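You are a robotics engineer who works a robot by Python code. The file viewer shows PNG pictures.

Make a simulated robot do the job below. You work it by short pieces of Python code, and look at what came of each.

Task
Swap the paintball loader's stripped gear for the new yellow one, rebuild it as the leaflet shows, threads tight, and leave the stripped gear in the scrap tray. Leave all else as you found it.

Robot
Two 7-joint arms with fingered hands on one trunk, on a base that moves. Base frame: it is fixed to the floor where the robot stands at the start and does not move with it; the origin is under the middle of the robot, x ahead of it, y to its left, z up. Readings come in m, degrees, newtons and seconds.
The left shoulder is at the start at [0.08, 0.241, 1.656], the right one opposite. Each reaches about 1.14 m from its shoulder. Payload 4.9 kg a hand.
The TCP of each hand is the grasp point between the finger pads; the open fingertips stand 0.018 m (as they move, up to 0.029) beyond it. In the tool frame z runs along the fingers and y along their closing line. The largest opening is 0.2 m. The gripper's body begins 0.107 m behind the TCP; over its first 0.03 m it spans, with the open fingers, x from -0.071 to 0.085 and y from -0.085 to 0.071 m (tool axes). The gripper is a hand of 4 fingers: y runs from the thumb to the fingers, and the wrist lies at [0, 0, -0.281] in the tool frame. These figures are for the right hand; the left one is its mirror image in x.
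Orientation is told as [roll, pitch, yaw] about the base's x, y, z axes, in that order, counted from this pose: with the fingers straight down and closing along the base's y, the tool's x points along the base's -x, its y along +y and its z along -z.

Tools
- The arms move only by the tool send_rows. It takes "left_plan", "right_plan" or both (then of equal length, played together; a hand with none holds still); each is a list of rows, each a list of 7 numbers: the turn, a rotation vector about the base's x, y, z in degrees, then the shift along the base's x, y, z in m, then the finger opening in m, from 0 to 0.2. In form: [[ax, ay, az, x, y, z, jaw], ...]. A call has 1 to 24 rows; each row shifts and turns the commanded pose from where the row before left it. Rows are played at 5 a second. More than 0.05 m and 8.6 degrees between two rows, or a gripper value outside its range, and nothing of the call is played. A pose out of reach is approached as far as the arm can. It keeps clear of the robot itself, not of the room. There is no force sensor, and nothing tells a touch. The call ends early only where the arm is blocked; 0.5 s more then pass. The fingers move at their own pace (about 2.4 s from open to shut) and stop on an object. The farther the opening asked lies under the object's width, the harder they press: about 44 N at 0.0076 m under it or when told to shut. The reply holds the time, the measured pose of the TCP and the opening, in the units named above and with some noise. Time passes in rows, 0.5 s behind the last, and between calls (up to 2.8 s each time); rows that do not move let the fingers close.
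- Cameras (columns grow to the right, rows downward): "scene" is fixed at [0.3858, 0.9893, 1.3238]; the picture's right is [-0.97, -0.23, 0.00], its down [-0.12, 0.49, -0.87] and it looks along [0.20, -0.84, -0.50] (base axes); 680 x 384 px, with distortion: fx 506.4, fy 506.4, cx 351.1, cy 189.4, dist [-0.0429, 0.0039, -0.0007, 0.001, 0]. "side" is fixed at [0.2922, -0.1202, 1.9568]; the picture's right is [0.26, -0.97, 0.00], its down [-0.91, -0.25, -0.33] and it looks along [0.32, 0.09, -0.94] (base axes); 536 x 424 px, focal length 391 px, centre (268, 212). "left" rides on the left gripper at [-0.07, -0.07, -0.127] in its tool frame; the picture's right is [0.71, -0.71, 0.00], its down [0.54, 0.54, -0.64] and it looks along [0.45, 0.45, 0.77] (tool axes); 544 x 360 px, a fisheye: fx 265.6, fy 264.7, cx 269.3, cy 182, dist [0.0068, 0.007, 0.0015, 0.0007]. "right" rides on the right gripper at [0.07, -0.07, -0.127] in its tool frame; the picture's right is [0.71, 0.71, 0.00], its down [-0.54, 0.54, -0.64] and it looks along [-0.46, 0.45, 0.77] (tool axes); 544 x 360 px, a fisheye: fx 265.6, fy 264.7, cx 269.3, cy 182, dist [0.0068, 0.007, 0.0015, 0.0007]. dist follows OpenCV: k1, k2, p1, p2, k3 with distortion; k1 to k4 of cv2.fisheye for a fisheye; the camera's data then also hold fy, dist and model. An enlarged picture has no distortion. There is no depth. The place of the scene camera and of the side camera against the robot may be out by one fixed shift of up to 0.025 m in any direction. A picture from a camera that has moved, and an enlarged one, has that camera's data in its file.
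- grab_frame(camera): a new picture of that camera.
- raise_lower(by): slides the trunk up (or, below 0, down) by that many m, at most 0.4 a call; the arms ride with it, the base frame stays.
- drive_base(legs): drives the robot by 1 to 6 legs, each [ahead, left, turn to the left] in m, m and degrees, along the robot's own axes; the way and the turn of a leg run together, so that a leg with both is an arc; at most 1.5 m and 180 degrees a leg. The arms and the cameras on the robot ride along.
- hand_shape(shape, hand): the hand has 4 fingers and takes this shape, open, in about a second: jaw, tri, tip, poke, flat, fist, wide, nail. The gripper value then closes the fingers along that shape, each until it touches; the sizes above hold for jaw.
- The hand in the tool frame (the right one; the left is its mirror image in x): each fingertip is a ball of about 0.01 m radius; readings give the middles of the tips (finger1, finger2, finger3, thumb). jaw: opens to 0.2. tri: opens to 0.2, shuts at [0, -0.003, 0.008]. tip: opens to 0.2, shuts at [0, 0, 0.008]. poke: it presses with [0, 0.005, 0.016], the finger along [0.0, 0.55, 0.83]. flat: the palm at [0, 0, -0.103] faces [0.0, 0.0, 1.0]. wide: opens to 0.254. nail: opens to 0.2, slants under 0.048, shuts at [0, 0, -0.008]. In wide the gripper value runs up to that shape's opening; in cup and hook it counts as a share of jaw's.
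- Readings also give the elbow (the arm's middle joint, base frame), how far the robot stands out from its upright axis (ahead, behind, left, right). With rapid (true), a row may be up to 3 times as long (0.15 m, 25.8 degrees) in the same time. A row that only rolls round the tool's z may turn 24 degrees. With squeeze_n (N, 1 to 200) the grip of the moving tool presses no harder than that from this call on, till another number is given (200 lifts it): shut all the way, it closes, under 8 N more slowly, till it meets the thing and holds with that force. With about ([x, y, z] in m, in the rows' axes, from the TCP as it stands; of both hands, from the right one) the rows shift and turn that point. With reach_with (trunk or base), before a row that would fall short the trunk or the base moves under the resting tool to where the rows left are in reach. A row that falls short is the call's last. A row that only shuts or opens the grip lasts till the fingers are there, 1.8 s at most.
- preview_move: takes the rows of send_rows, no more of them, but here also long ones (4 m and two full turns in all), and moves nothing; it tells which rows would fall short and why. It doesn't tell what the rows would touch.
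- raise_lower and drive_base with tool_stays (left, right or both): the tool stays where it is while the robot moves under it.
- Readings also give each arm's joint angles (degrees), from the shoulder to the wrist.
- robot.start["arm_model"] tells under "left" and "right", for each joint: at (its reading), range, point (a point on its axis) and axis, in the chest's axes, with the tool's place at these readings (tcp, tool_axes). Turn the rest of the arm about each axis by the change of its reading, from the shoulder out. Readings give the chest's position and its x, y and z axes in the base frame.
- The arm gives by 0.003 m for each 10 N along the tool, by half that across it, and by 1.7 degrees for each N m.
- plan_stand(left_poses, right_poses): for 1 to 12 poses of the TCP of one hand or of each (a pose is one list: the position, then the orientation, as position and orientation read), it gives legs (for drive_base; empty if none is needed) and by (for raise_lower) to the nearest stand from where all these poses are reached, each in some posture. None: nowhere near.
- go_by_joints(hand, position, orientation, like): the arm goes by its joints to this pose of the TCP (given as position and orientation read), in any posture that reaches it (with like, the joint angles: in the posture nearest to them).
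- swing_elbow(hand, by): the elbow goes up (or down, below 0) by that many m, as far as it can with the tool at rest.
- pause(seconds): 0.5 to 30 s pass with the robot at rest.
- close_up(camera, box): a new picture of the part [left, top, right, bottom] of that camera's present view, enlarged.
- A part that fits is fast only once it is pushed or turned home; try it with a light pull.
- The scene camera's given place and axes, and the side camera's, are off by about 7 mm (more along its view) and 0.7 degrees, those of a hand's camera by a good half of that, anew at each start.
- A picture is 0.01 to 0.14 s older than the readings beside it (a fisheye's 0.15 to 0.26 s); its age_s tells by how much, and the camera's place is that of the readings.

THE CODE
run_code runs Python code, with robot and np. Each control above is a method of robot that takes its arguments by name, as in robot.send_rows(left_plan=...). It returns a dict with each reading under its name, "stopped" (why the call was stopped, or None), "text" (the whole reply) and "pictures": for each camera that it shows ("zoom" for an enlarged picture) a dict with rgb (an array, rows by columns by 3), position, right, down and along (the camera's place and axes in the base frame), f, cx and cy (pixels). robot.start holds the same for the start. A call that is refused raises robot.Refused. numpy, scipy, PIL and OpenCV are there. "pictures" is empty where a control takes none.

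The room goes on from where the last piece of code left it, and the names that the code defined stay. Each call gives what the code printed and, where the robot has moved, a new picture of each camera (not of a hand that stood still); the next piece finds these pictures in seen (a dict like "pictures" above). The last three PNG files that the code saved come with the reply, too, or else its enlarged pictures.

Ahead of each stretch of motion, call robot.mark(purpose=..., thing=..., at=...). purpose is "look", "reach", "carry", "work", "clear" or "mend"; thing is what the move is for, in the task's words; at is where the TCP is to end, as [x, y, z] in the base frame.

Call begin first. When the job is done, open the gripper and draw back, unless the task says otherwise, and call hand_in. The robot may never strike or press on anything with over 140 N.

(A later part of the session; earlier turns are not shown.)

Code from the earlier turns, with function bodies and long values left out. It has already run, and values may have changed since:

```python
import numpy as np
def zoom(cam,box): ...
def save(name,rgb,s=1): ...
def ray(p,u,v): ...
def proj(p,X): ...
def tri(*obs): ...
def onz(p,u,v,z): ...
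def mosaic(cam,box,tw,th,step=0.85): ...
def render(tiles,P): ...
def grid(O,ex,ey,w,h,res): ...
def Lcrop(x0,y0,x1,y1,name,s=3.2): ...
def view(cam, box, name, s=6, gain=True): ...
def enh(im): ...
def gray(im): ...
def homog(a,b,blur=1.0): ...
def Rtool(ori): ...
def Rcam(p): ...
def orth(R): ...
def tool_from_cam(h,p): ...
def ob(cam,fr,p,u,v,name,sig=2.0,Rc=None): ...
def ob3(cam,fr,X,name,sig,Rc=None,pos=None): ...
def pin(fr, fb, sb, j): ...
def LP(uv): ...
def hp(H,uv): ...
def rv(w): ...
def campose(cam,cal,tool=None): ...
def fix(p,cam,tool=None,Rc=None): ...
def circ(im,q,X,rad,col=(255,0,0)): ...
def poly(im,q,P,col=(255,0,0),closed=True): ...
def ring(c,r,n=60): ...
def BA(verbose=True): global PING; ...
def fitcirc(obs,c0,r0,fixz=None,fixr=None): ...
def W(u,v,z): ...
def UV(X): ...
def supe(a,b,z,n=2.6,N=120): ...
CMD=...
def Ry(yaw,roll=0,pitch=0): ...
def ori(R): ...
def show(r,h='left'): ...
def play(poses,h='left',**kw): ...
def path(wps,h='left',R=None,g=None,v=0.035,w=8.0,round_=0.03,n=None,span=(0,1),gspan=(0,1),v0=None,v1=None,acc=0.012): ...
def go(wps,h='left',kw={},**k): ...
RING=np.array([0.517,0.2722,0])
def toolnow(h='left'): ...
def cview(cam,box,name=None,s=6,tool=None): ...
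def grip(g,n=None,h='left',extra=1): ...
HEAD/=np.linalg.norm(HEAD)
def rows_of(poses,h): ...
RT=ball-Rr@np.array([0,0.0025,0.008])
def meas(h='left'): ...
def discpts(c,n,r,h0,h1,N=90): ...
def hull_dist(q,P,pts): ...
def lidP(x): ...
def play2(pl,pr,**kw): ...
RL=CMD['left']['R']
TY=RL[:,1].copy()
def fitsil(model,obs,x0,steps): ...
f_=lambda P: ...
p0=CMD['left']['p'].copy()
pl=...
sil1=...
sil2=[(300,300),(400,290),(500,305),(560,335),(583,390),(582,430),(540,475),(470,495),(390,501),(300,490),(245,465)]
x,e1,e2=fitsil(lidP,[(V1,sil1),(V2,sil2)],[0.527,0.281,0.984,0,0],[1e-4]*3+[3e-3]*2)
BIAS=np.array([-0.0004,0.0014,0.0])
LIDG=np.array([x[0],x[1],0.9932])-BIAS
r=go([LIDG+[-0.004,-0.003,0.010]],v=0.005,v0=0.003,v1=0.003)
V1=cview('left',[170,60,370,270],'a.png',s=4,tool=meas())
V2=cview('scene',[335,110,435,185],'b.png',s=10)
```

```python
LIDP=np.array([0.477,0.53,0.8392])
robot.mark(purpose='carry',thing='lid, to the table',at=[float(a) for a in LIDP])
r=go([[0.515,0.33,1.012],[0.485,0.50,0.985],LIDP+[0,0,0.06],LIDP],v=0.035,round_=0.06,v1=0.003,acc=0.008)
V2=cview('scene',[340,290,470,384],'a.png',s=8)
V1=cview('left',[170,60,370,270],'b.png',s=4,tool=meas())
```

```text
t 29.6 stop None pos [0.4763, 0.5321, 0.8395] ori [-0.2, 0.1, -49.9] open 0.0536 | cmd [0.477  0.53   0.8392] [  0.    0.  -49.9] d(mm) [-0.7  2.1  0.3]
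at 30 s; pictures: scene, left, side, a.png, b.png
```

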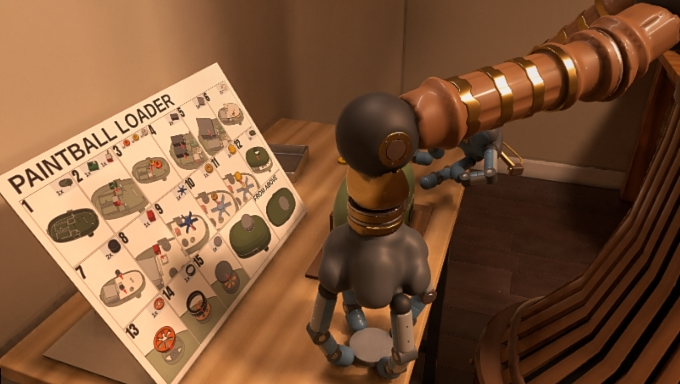

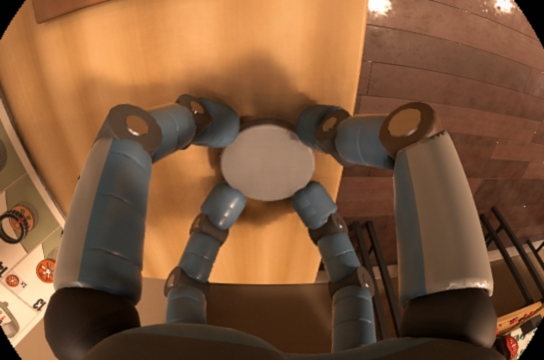

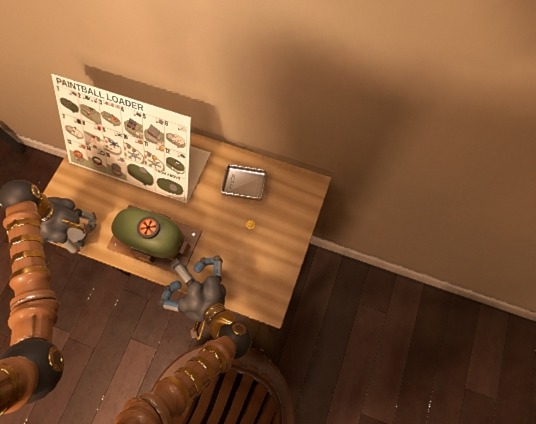

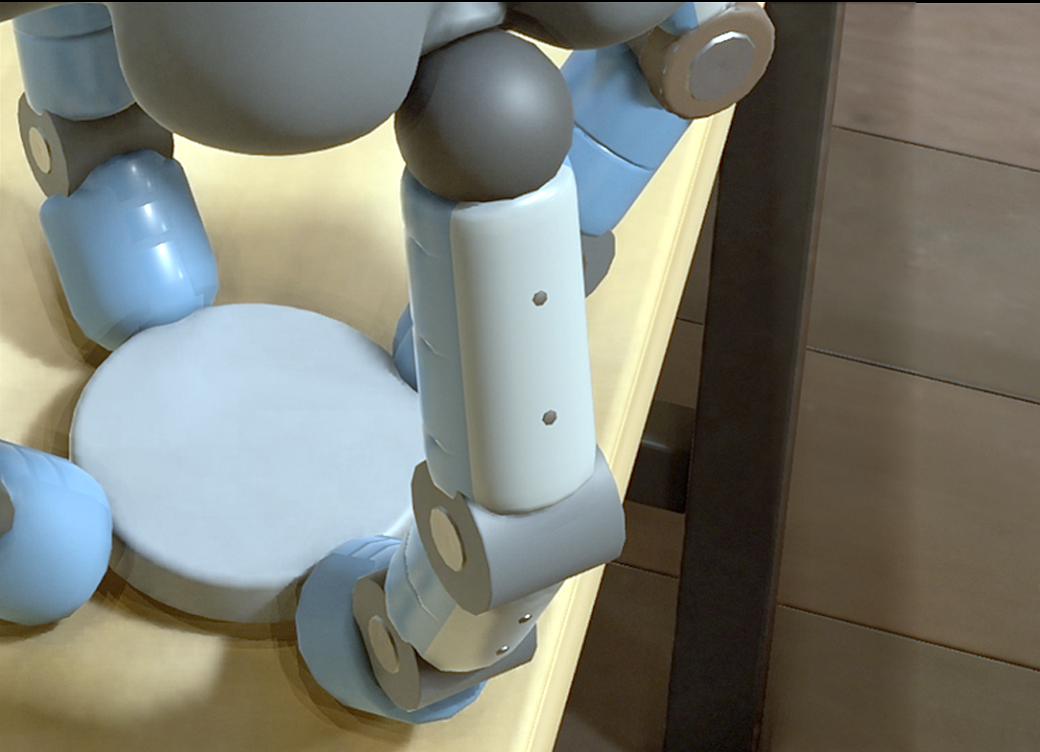

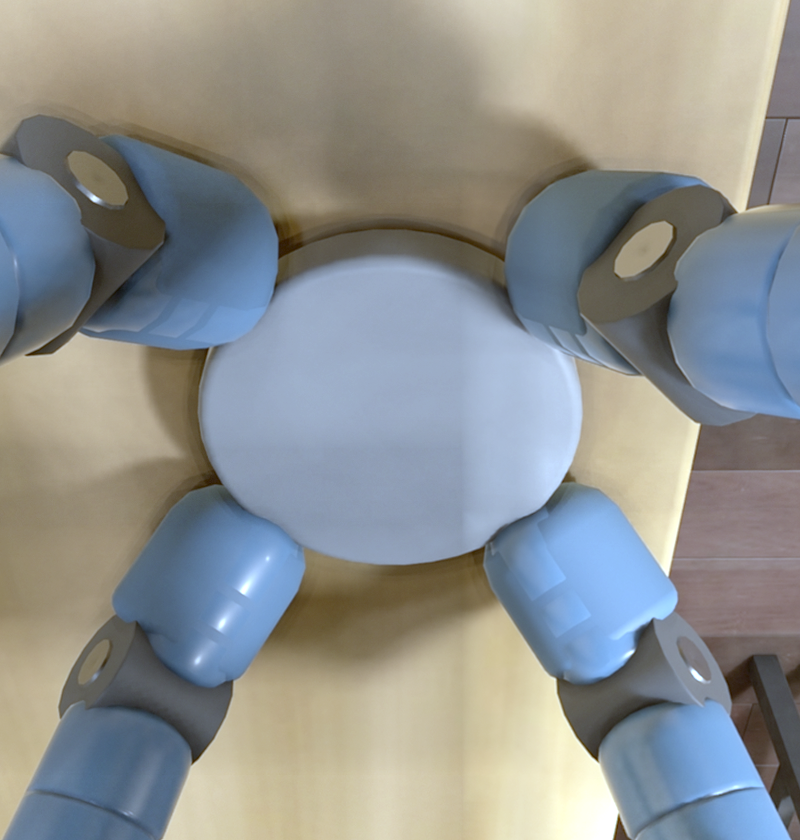

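```python
B1=cview('side',[100,195,210,280],None,s=6)
LID_GRASP=dict(CMD['left'])
robot.mark(purpose='clear',thing='lid',at=[0.477,0.53,0.87])
r=grip(0.074,extra=0)
robot.mark(purpose='reach',thing='top shell, by its collar',at=[0.517,0.272,0.973])
pl=path([LIDP+[0,0,0.08],[0.485,0.49,1.0],[0.515,0.31,1.02],RING+[0,0,0.998]],v=0.04,round_=0.05,g=0.08)
pr=path([RT+[0,0,-0.001],RT+HEAD*0.008+[0,0,-0.002]],'right',v=0.007,v0=0.005,v1=0.002,acc=0.002,round_=0.002)
print(len(pl),len(pr))
r=play2(pl,pr)
V1=cview('left',[170,60,370,270],'a.png',s=5,tool=meas())
V2=cview('scene',[320,110,450,290],'b.png',s=6)
```

```text
t 30.9 stop None pos [0.4764, 0.5317, 0.8394] ori [-0.1, 0.1, -49.9] open 0.0761 | cmd [0.477  0.53   0.8392] [  0.    0.  -49.9] d(mm) [-0.6  1.7  0.2]
[[-0.0468, 0.0004, 0.0077], [-0.0001, 0.05, 0.0079], [0.0476, -0.0006, 0.008], [0.0, -0.0466, 0.0082]]
13 7
t 34.7 stop None pos [0.5163, 0.2743, 0.9975] ori [-0.1, 0.1, -49.9] open 0.0796 | cmd [0.517  0.2722 0.998 ] [  0.    0.  -49.9] d(mm) [-0.7  2.1 -0.5]
t 34.7 stop None pos [0.4679, 0.2006, 0.8814] ori [64.3, -0.1, -35.2] open 0.0001 | cmd [0.472  0.204  0.8791] [ 65.   0. -35.] d(mm) [-4.1 -3.4  2.3]
at 35 s; pictures: scene, right, left, side, a.png, b.png
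```

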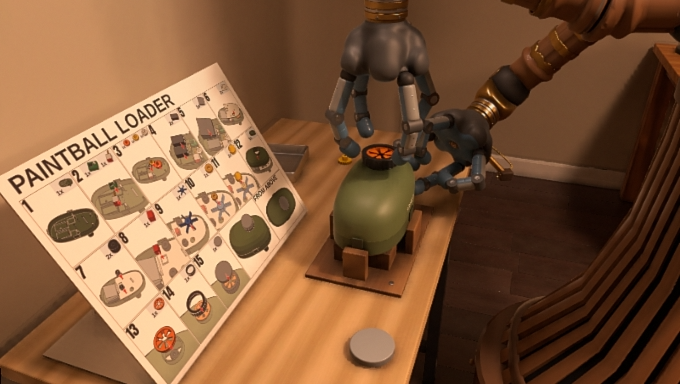

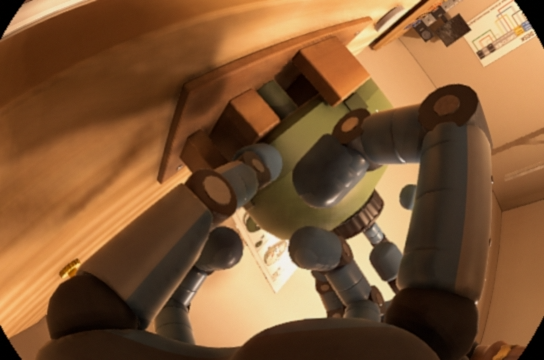

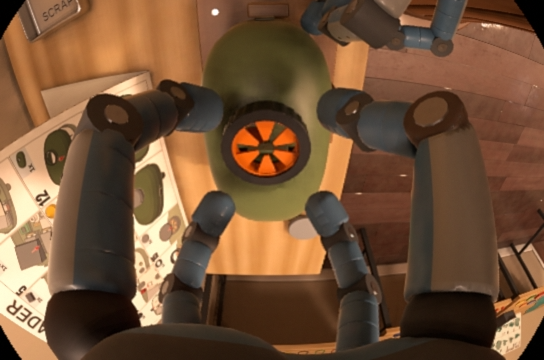

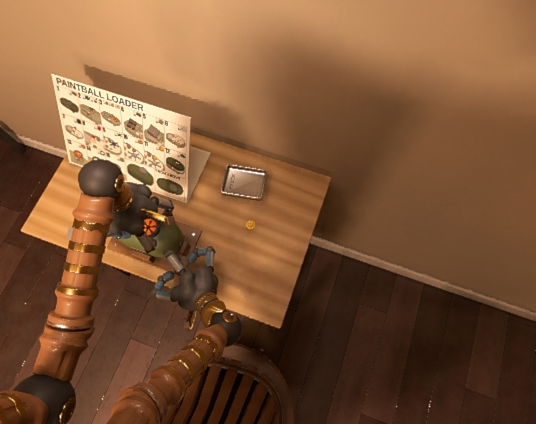

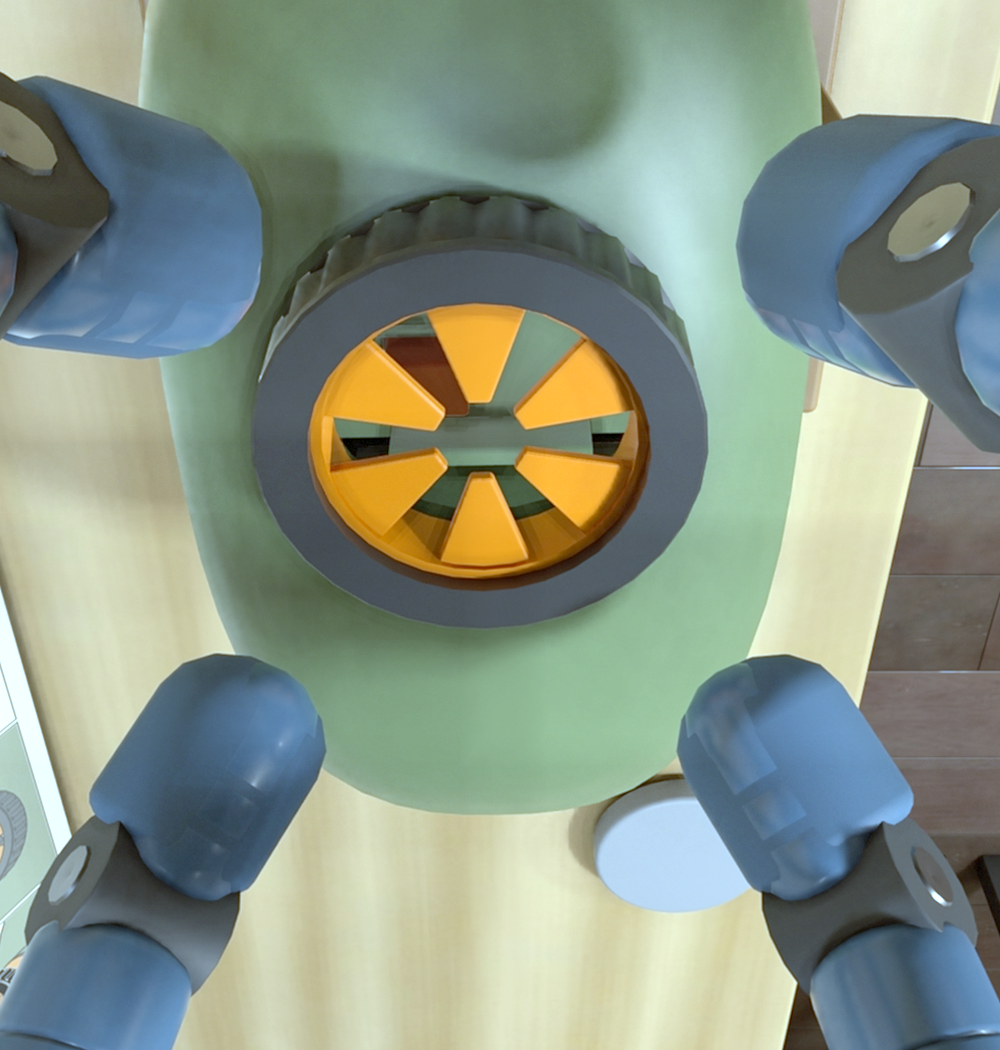

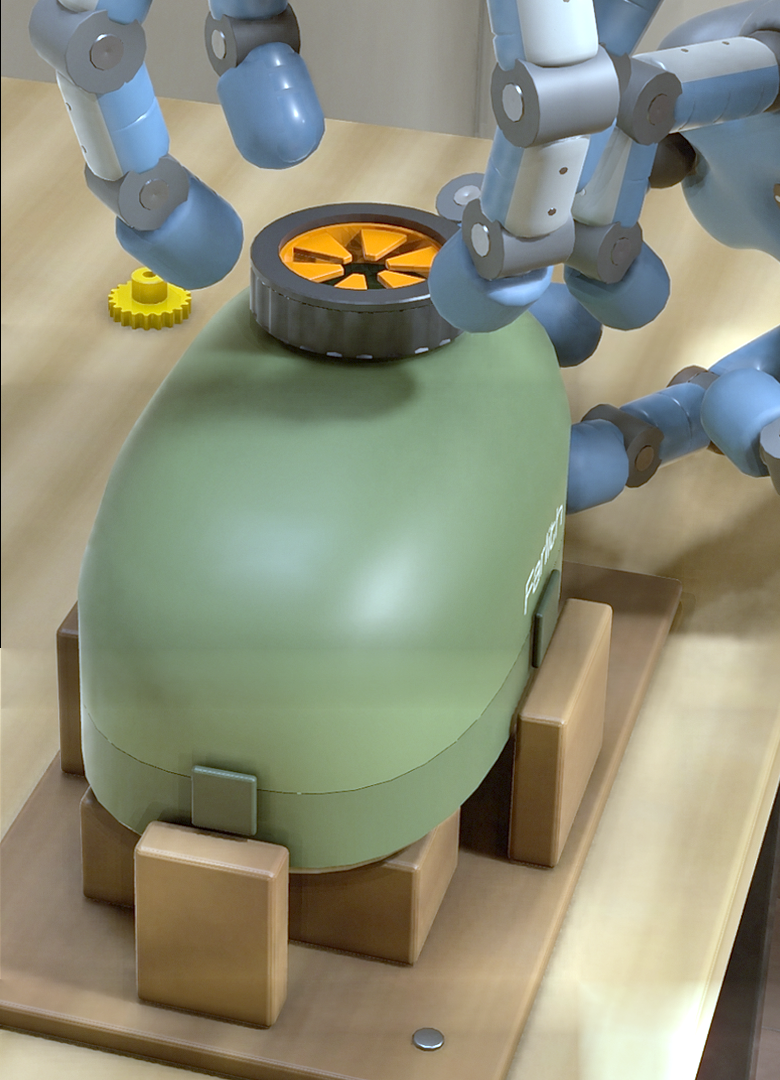

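```python
print(fitcirc([(V1,[(254,440),(290,322),(380,268),(480,252),(600,275),(690,360),(707,435),(670,545),(590,605),(485,628),(370,603),(285,530)]),(V2,[(251,255),(285,215),(360,202),(430,212),(290,298),(350,308),(420,300)])],[0.517,0.272,0.975],0.03))
SG=np.array([0.5180,0.2716,0.9732])
r=go([SG+[0,0,0.01],SG],v=0.01,g=0.074)
r=grip(0.0,18)
V2=cview('scene',[335,110,435,185],'a.png',s=8)
robot.mark(purpose='work',thing='top shell: pull it off',at=[0.518,0.272,0.982])
r=go([SG+[0,0,0.008]],v=0.002,v0=0.002,v1=0.002); print(r['left_fingertips'],r['right_position'])
V2=cview('scene',[320,110,450,290],'b.png',s=6)
V3=cview('right',[130,40,420,300],'c.png',s=3)
```

```text
(array([0.5186, 0.2745, 0.9741, 0.0296]), 0.00057)
t 35.8 stop None pos [0.5167, 0.2738, 0.9737] ori [-0.2, 0.1, -49.9] open 0.074 | cmd [0.518  0.2716 0.9732] [  0.    0.  -49.9] d(mm) [-1.3  2.2  0.5]
t 37.4 stop None pos [0.5169, 0.2734, 0.9733] ori [-0.1, 0.3, -50.0] open 0.0539 | cmd [0.518  0.2716 0.9732] [  0.    0.  -49.9] d(mm) [-1.1  1.8  0.1]
[[-0.0364, 0.0003, 0.0078], [-0.0007, 0.0377, 0.0069], [0.0345, -0.0004, 0.0079], [0.0001, -0.0342, 0.007]]
t 38.7 stop None pos [0.5188, 0.2733, 0.9792] ori [-0.2, 0.1, -49.9] open 0.0537 | cmd [0.518  0.2716 0.9812] [  0.    0.  -49.9] d(mm) [ 0.8  1.7 -2. ]
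[[-0.0352, 0.0009, 0.0069], [0.0013, 0.036, 0.0073], [0.0344, 0.0, 0.0072], [0.0005, -0.0328, 0.0074]] [0.4694, 0.2, 0.8818]
at 39 s; pictures: scene, left, side, a.png, b.png, c.png
```

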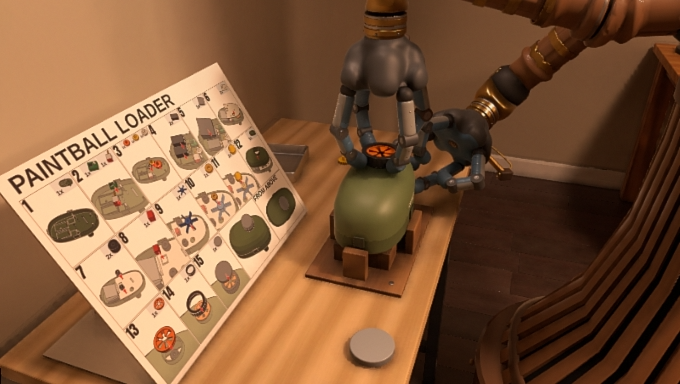

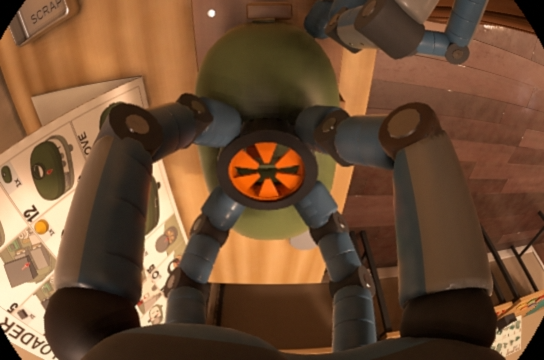

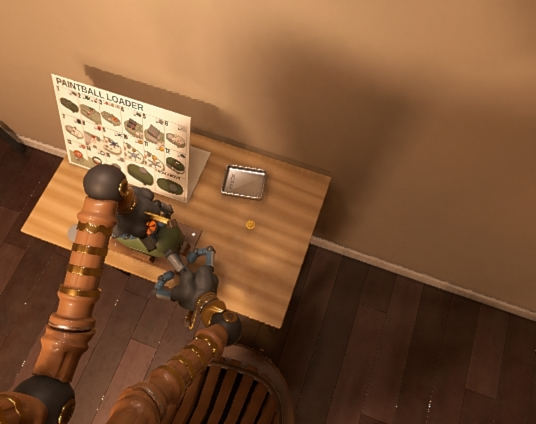

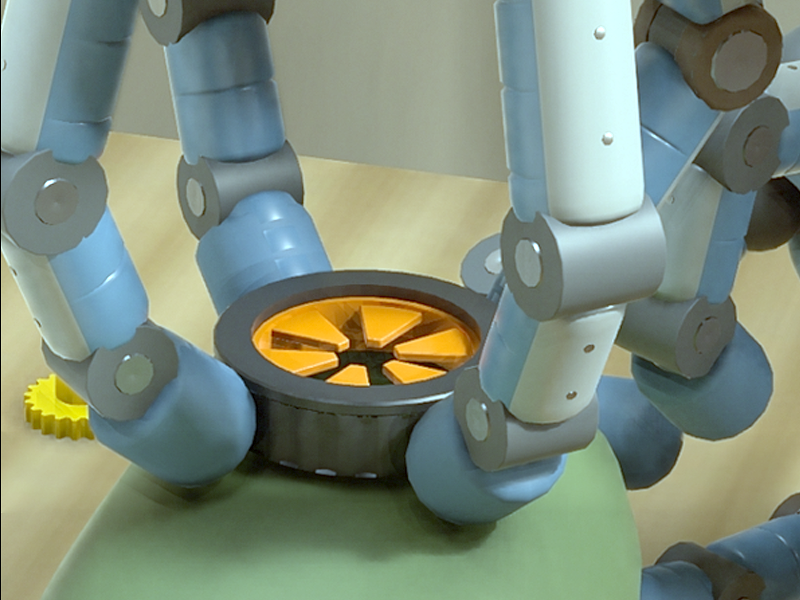

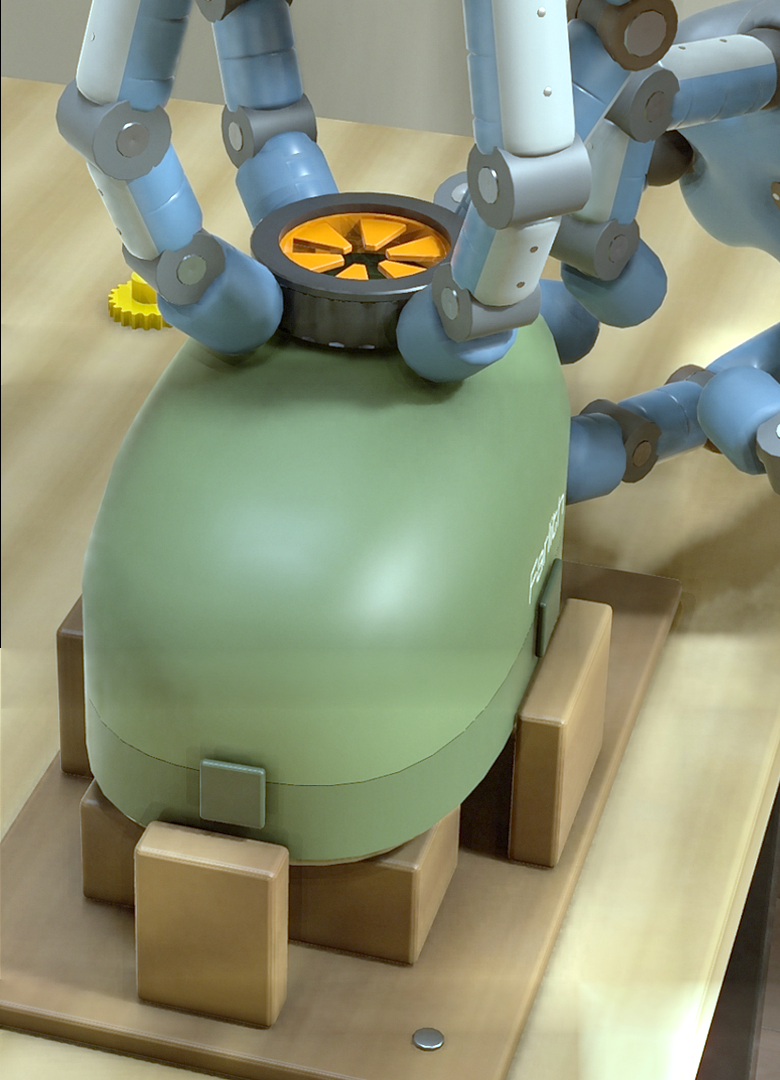

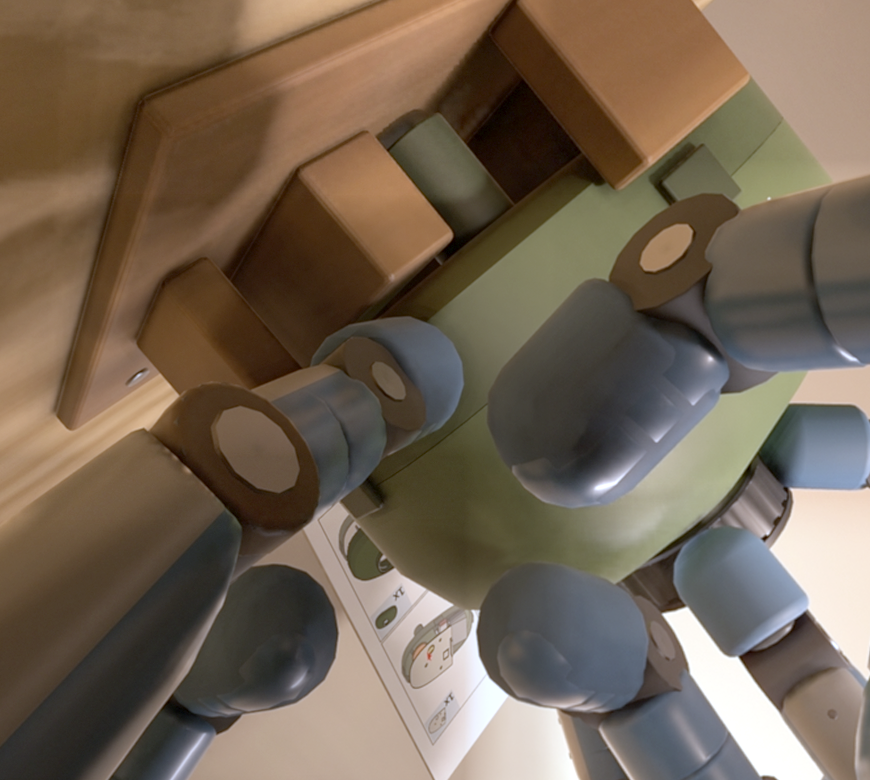

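```python
pl=path([SG+[0,0,0.011]],v=0.001,v0=0.001,v1=0.001,n=4)
pr=path([CMD['right']['p']+HEAD*0.001+[0,0,-0.005]],'right',v=0.002,v0=0.002,v1=0.002,n=4)
r=play2(pl,pr); print(r['left_fingertips'],r['right_fingertips'][3])
V2=cview('scene',[320,110,450,290],'b.png',s=6)
V3=cview('right',[130,40,420,300],'c.png',s=3)
```

```text
t 40.0 stop None pos [0.517, 0.2723, 0.9849] ori [0.0, 0.1, -50.0] open 0.0521 | cmd [0.518  0.2716 0.9842] [  0.    0.  -49.9] d(mm) [-1.   0.7  0.7]
t 40.0 stop None pos [0.4679, 0.2007, 0.8759] ori [64.7, -0.1, -35.3] open 0.0001 | cmd [0.4725 0.2048 0.8741] [ 65.   0. -35.] d(mm) [-4.6 -4.1  1.8]
[[-0.0327, 0.0014, 0.0074], [0.0005, 0.0336, 0.0059], [0.0325, 0.0006, 0.0075], [0.0004, -0.032, 0.0064]] [-0.0001, 0.0017, 0.0069]
at 40 s; pictures: scene, right, left, side, b.png, c.png
```

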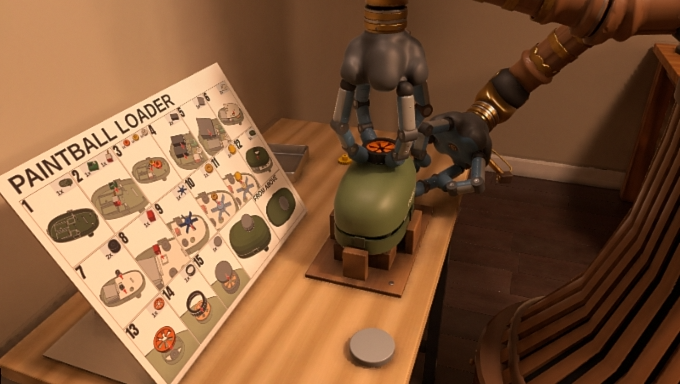

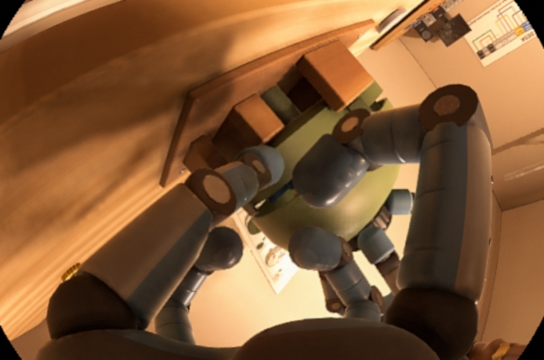

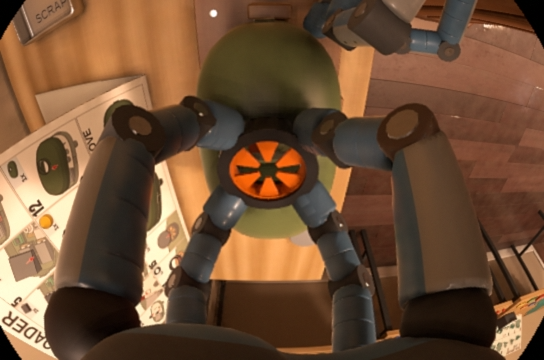

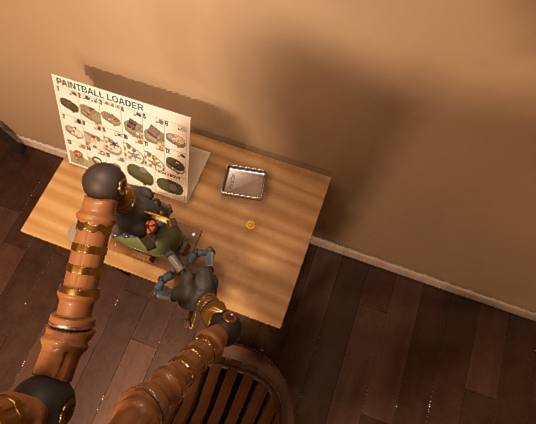

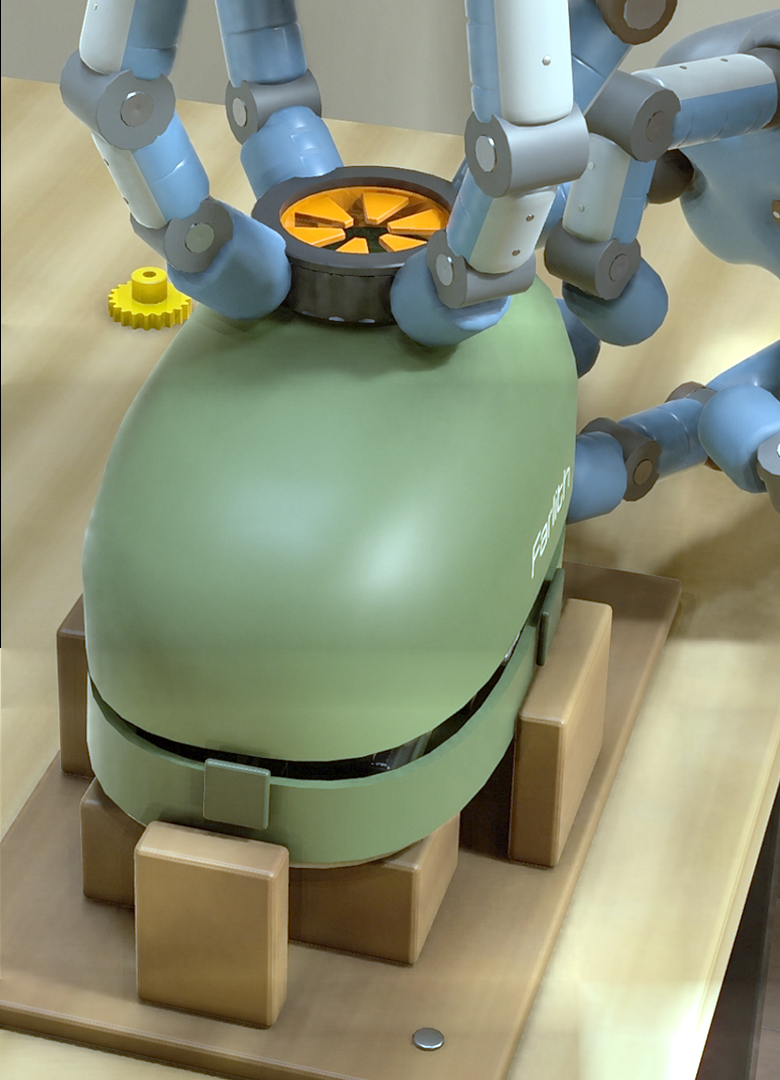

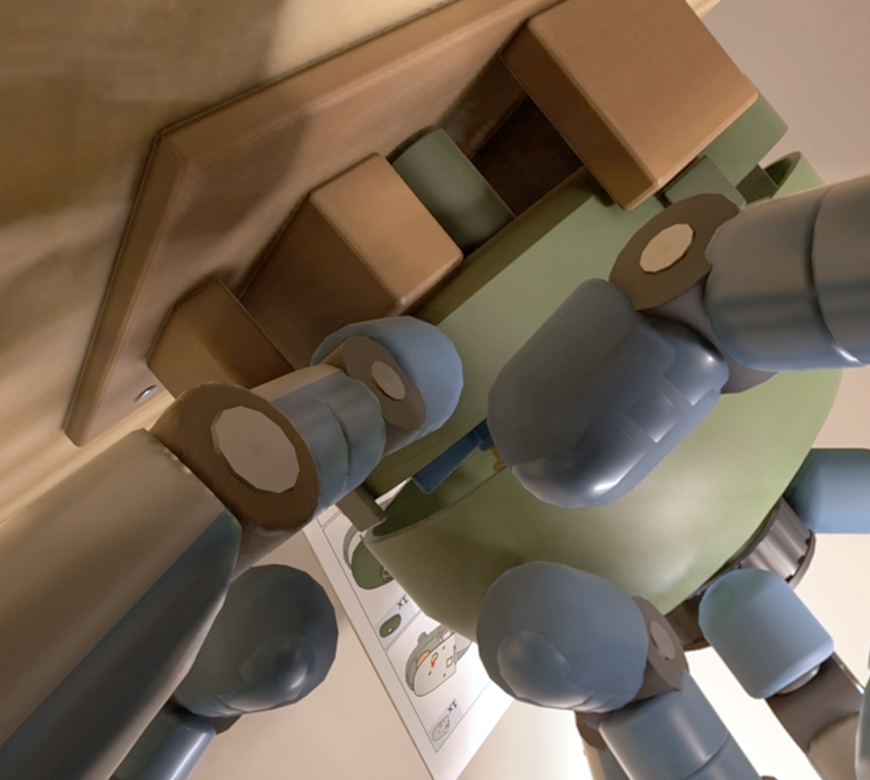

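```python
robot.mark(purpose='carry',thing='top shell, to the table',at=[0.588,0.545,0.905])
pR=CMD['right']['p'].copy()
pr=path([pR-HEAD*0.07+[0,0,0.003]],'right',v=0.02,v0=0.004)
pl=[(CMD['left']['p'].copy(),RL,0.0)]*2+path([SG+[0,0,0.066]],v=0.012,v0=0.003,acc=0.004)
r=play2(pl,pr,squeeze_n=11); print(r['left_fingertips'])
V2=cview('scene',[310,70,450,290],'a.png',s=6)
V3=cview('right',[130,40,420,300],'b.png',s=4,tool=meas('right'))
V1=cview('left',[170,60,370,270],'c.png',s=4,tool=meas())
```

```text
t 42.0 stop None pos [0.5187, 0.2739, 1.0392] ori [-0.1, 0.1, -50.0] open 0.0507 | cmd [0.518  0.2716 1.0392] [  0.    0.  -49.9] d(mm) [0.7 2.3 0. ]
t 42.0 stop None pos [0.4316, 0.1487, 0.8779] ori [64.7, 0.0, -35.2] open 0.0001 | cmd [0.4324 0.1474 0.8771] [ 65.   0. -35.] d(mm) [-0.8  1.3  0.8]
[[-0.0329, 0.0001, 0.0071], [0.0007, 0.0337, 0.0068], [0.0325, 0.0006, 0.0075], [0.0004, -0.032, 0.0064]]
at 42 s; pictures: scene, right, left, side, a.png, b.png, c.png
```

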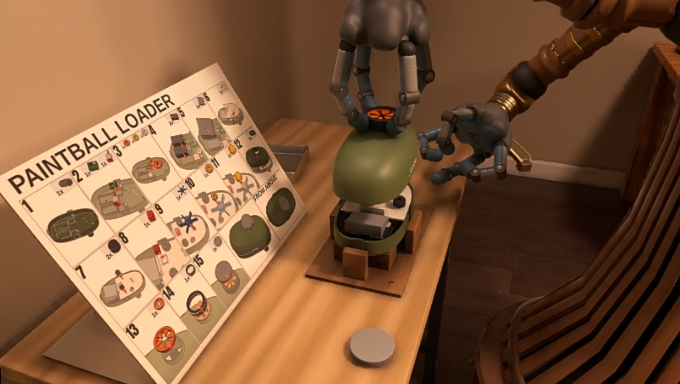

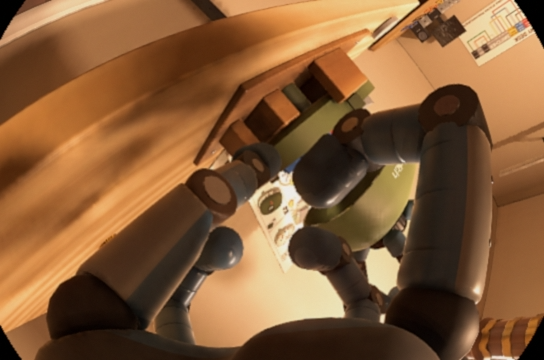

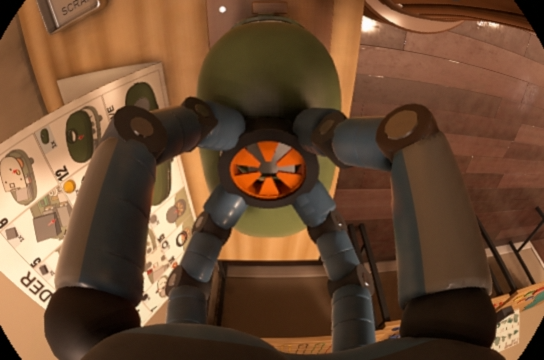

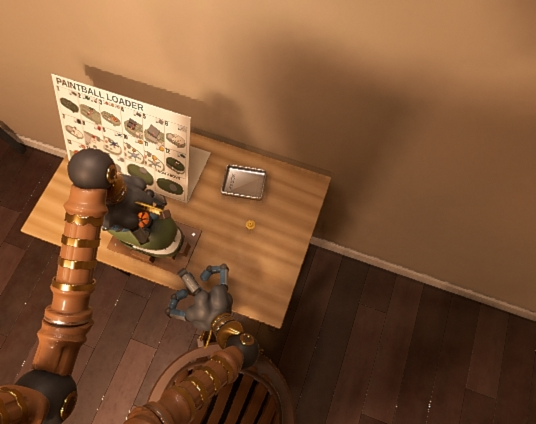

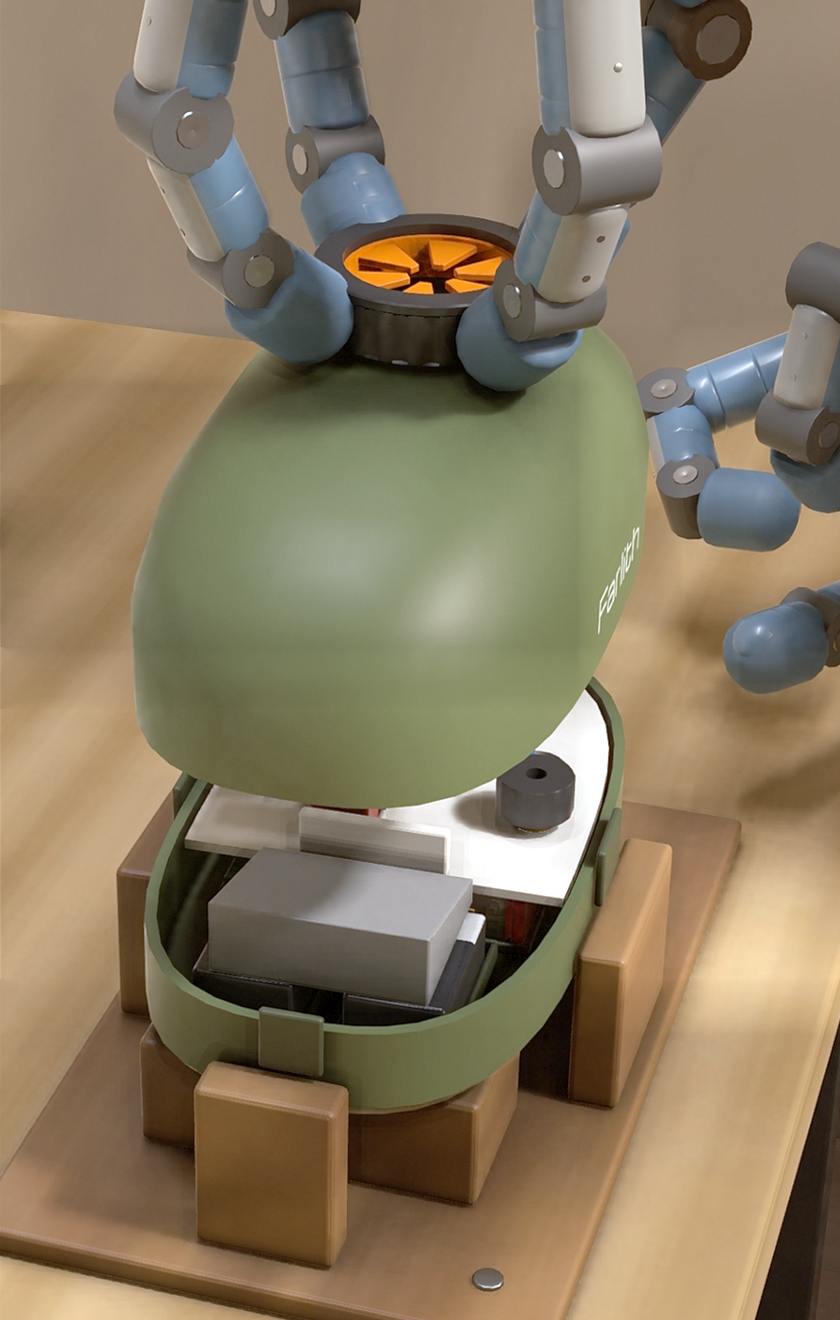

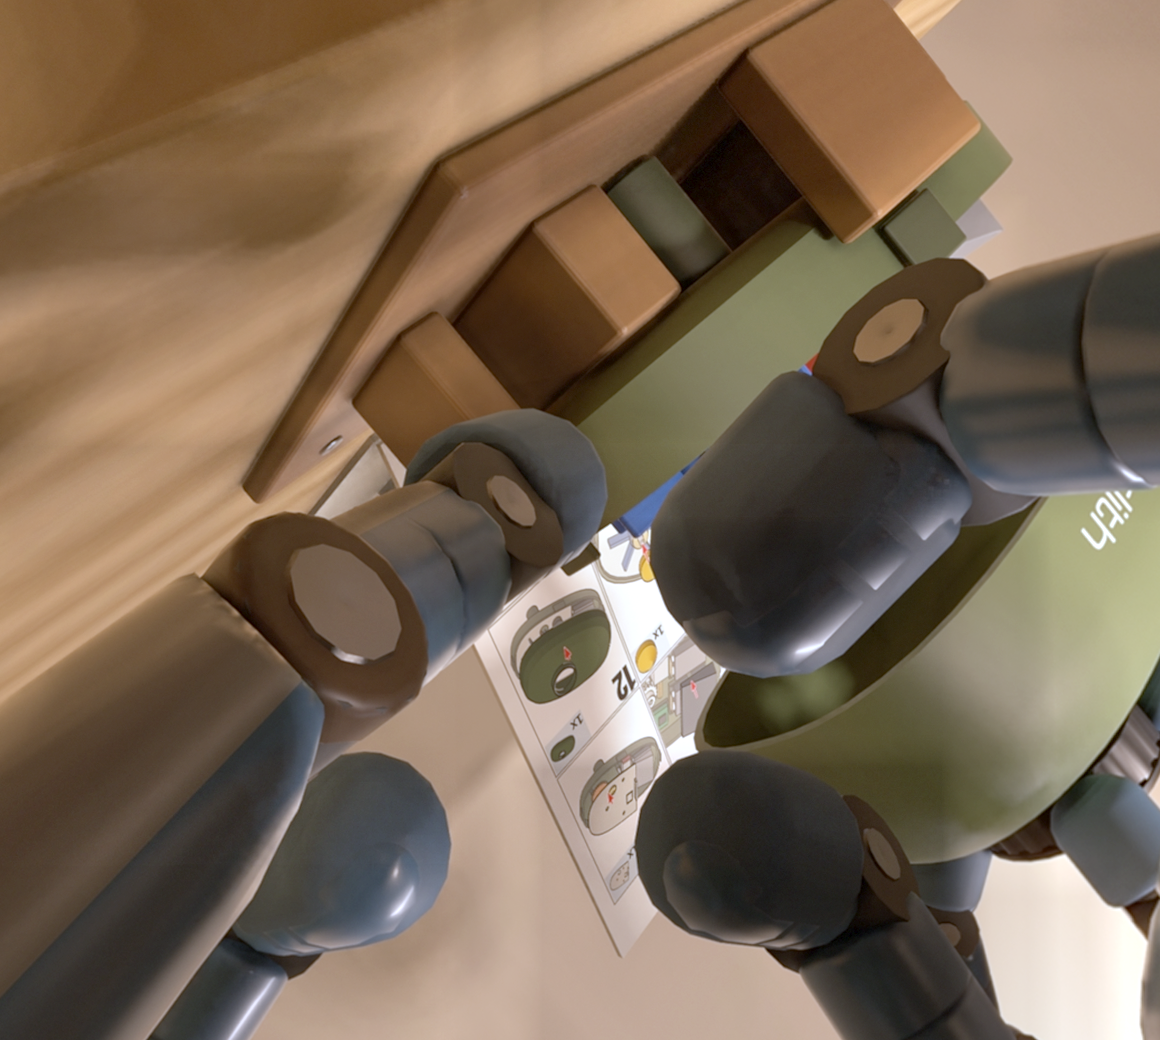

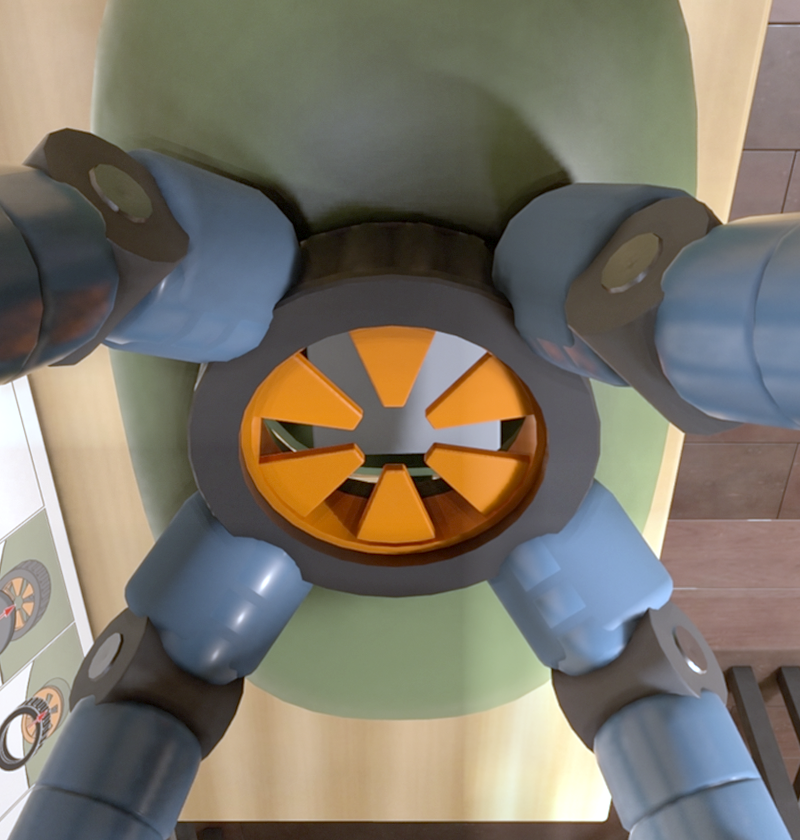

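```python
SHP=np.array([0.589,0.546,0.9055])
pl=path([[0.53,0.34,1.046],[0.585,0.53,1.02],SHP+[0,0,0.05],SHP],v=0.03,round_=0.07,v1=0.003,acc=0.006)
pr=path([[0.40,0.05,0.91],[0.46,-0.27,1.0]],'right',v=0.035,round_=0.08)
print(len(pl),len(pr),robot.preview_move(right_plan=rows_of(pr,'right'))['text'])
r=play2(pl,pr); print(r['left_fingertips'])
V2=cview('scene',[190,220,370,384],'a.png',s=5)
B2=cview('side',[100,195,210,280],'b.png',s=12)
A2=cview('scene',[320,160,435,270],'c.png',s=10)
```

```text
16 15 every row is in reach
right fingertips at the last pose, as now bent (base frame): [[0.411, -0.278, 1.018], [0.447, -0.285, 1.05], [0.466, -0.317, 1.018], [0.463, -0.263, 0.998]]
t 45.7 stop None pos [0.5887, 0.5485, 0.9057] ori [0.0, 0.1, -50.0] open 0.0507 | cmd [0.589  0.546  0.9055] [  0.    0.  -49.9] d(mm) [-0.3  2.5  0.2]
t 45.7 stop None pos [0.4591, -0.2692, 1.0032] ori [64.7, 0.0, -35.2] open 0.0001 | cmd [ 0.46 -0.27  1.  ] [ 65.   0. -35.] d(mm) [-0.9  0.8  3.2]
[[-0.0329, 0.0001, 0.0071], [0.0007, 0.0337, 0.0068], [0.0325, 0.0006, 0.0075], [0.0004, -0.032, 0.0064]]
at 46 s; pictures: scene, right, left, side, a.png, b.png, c.png
```

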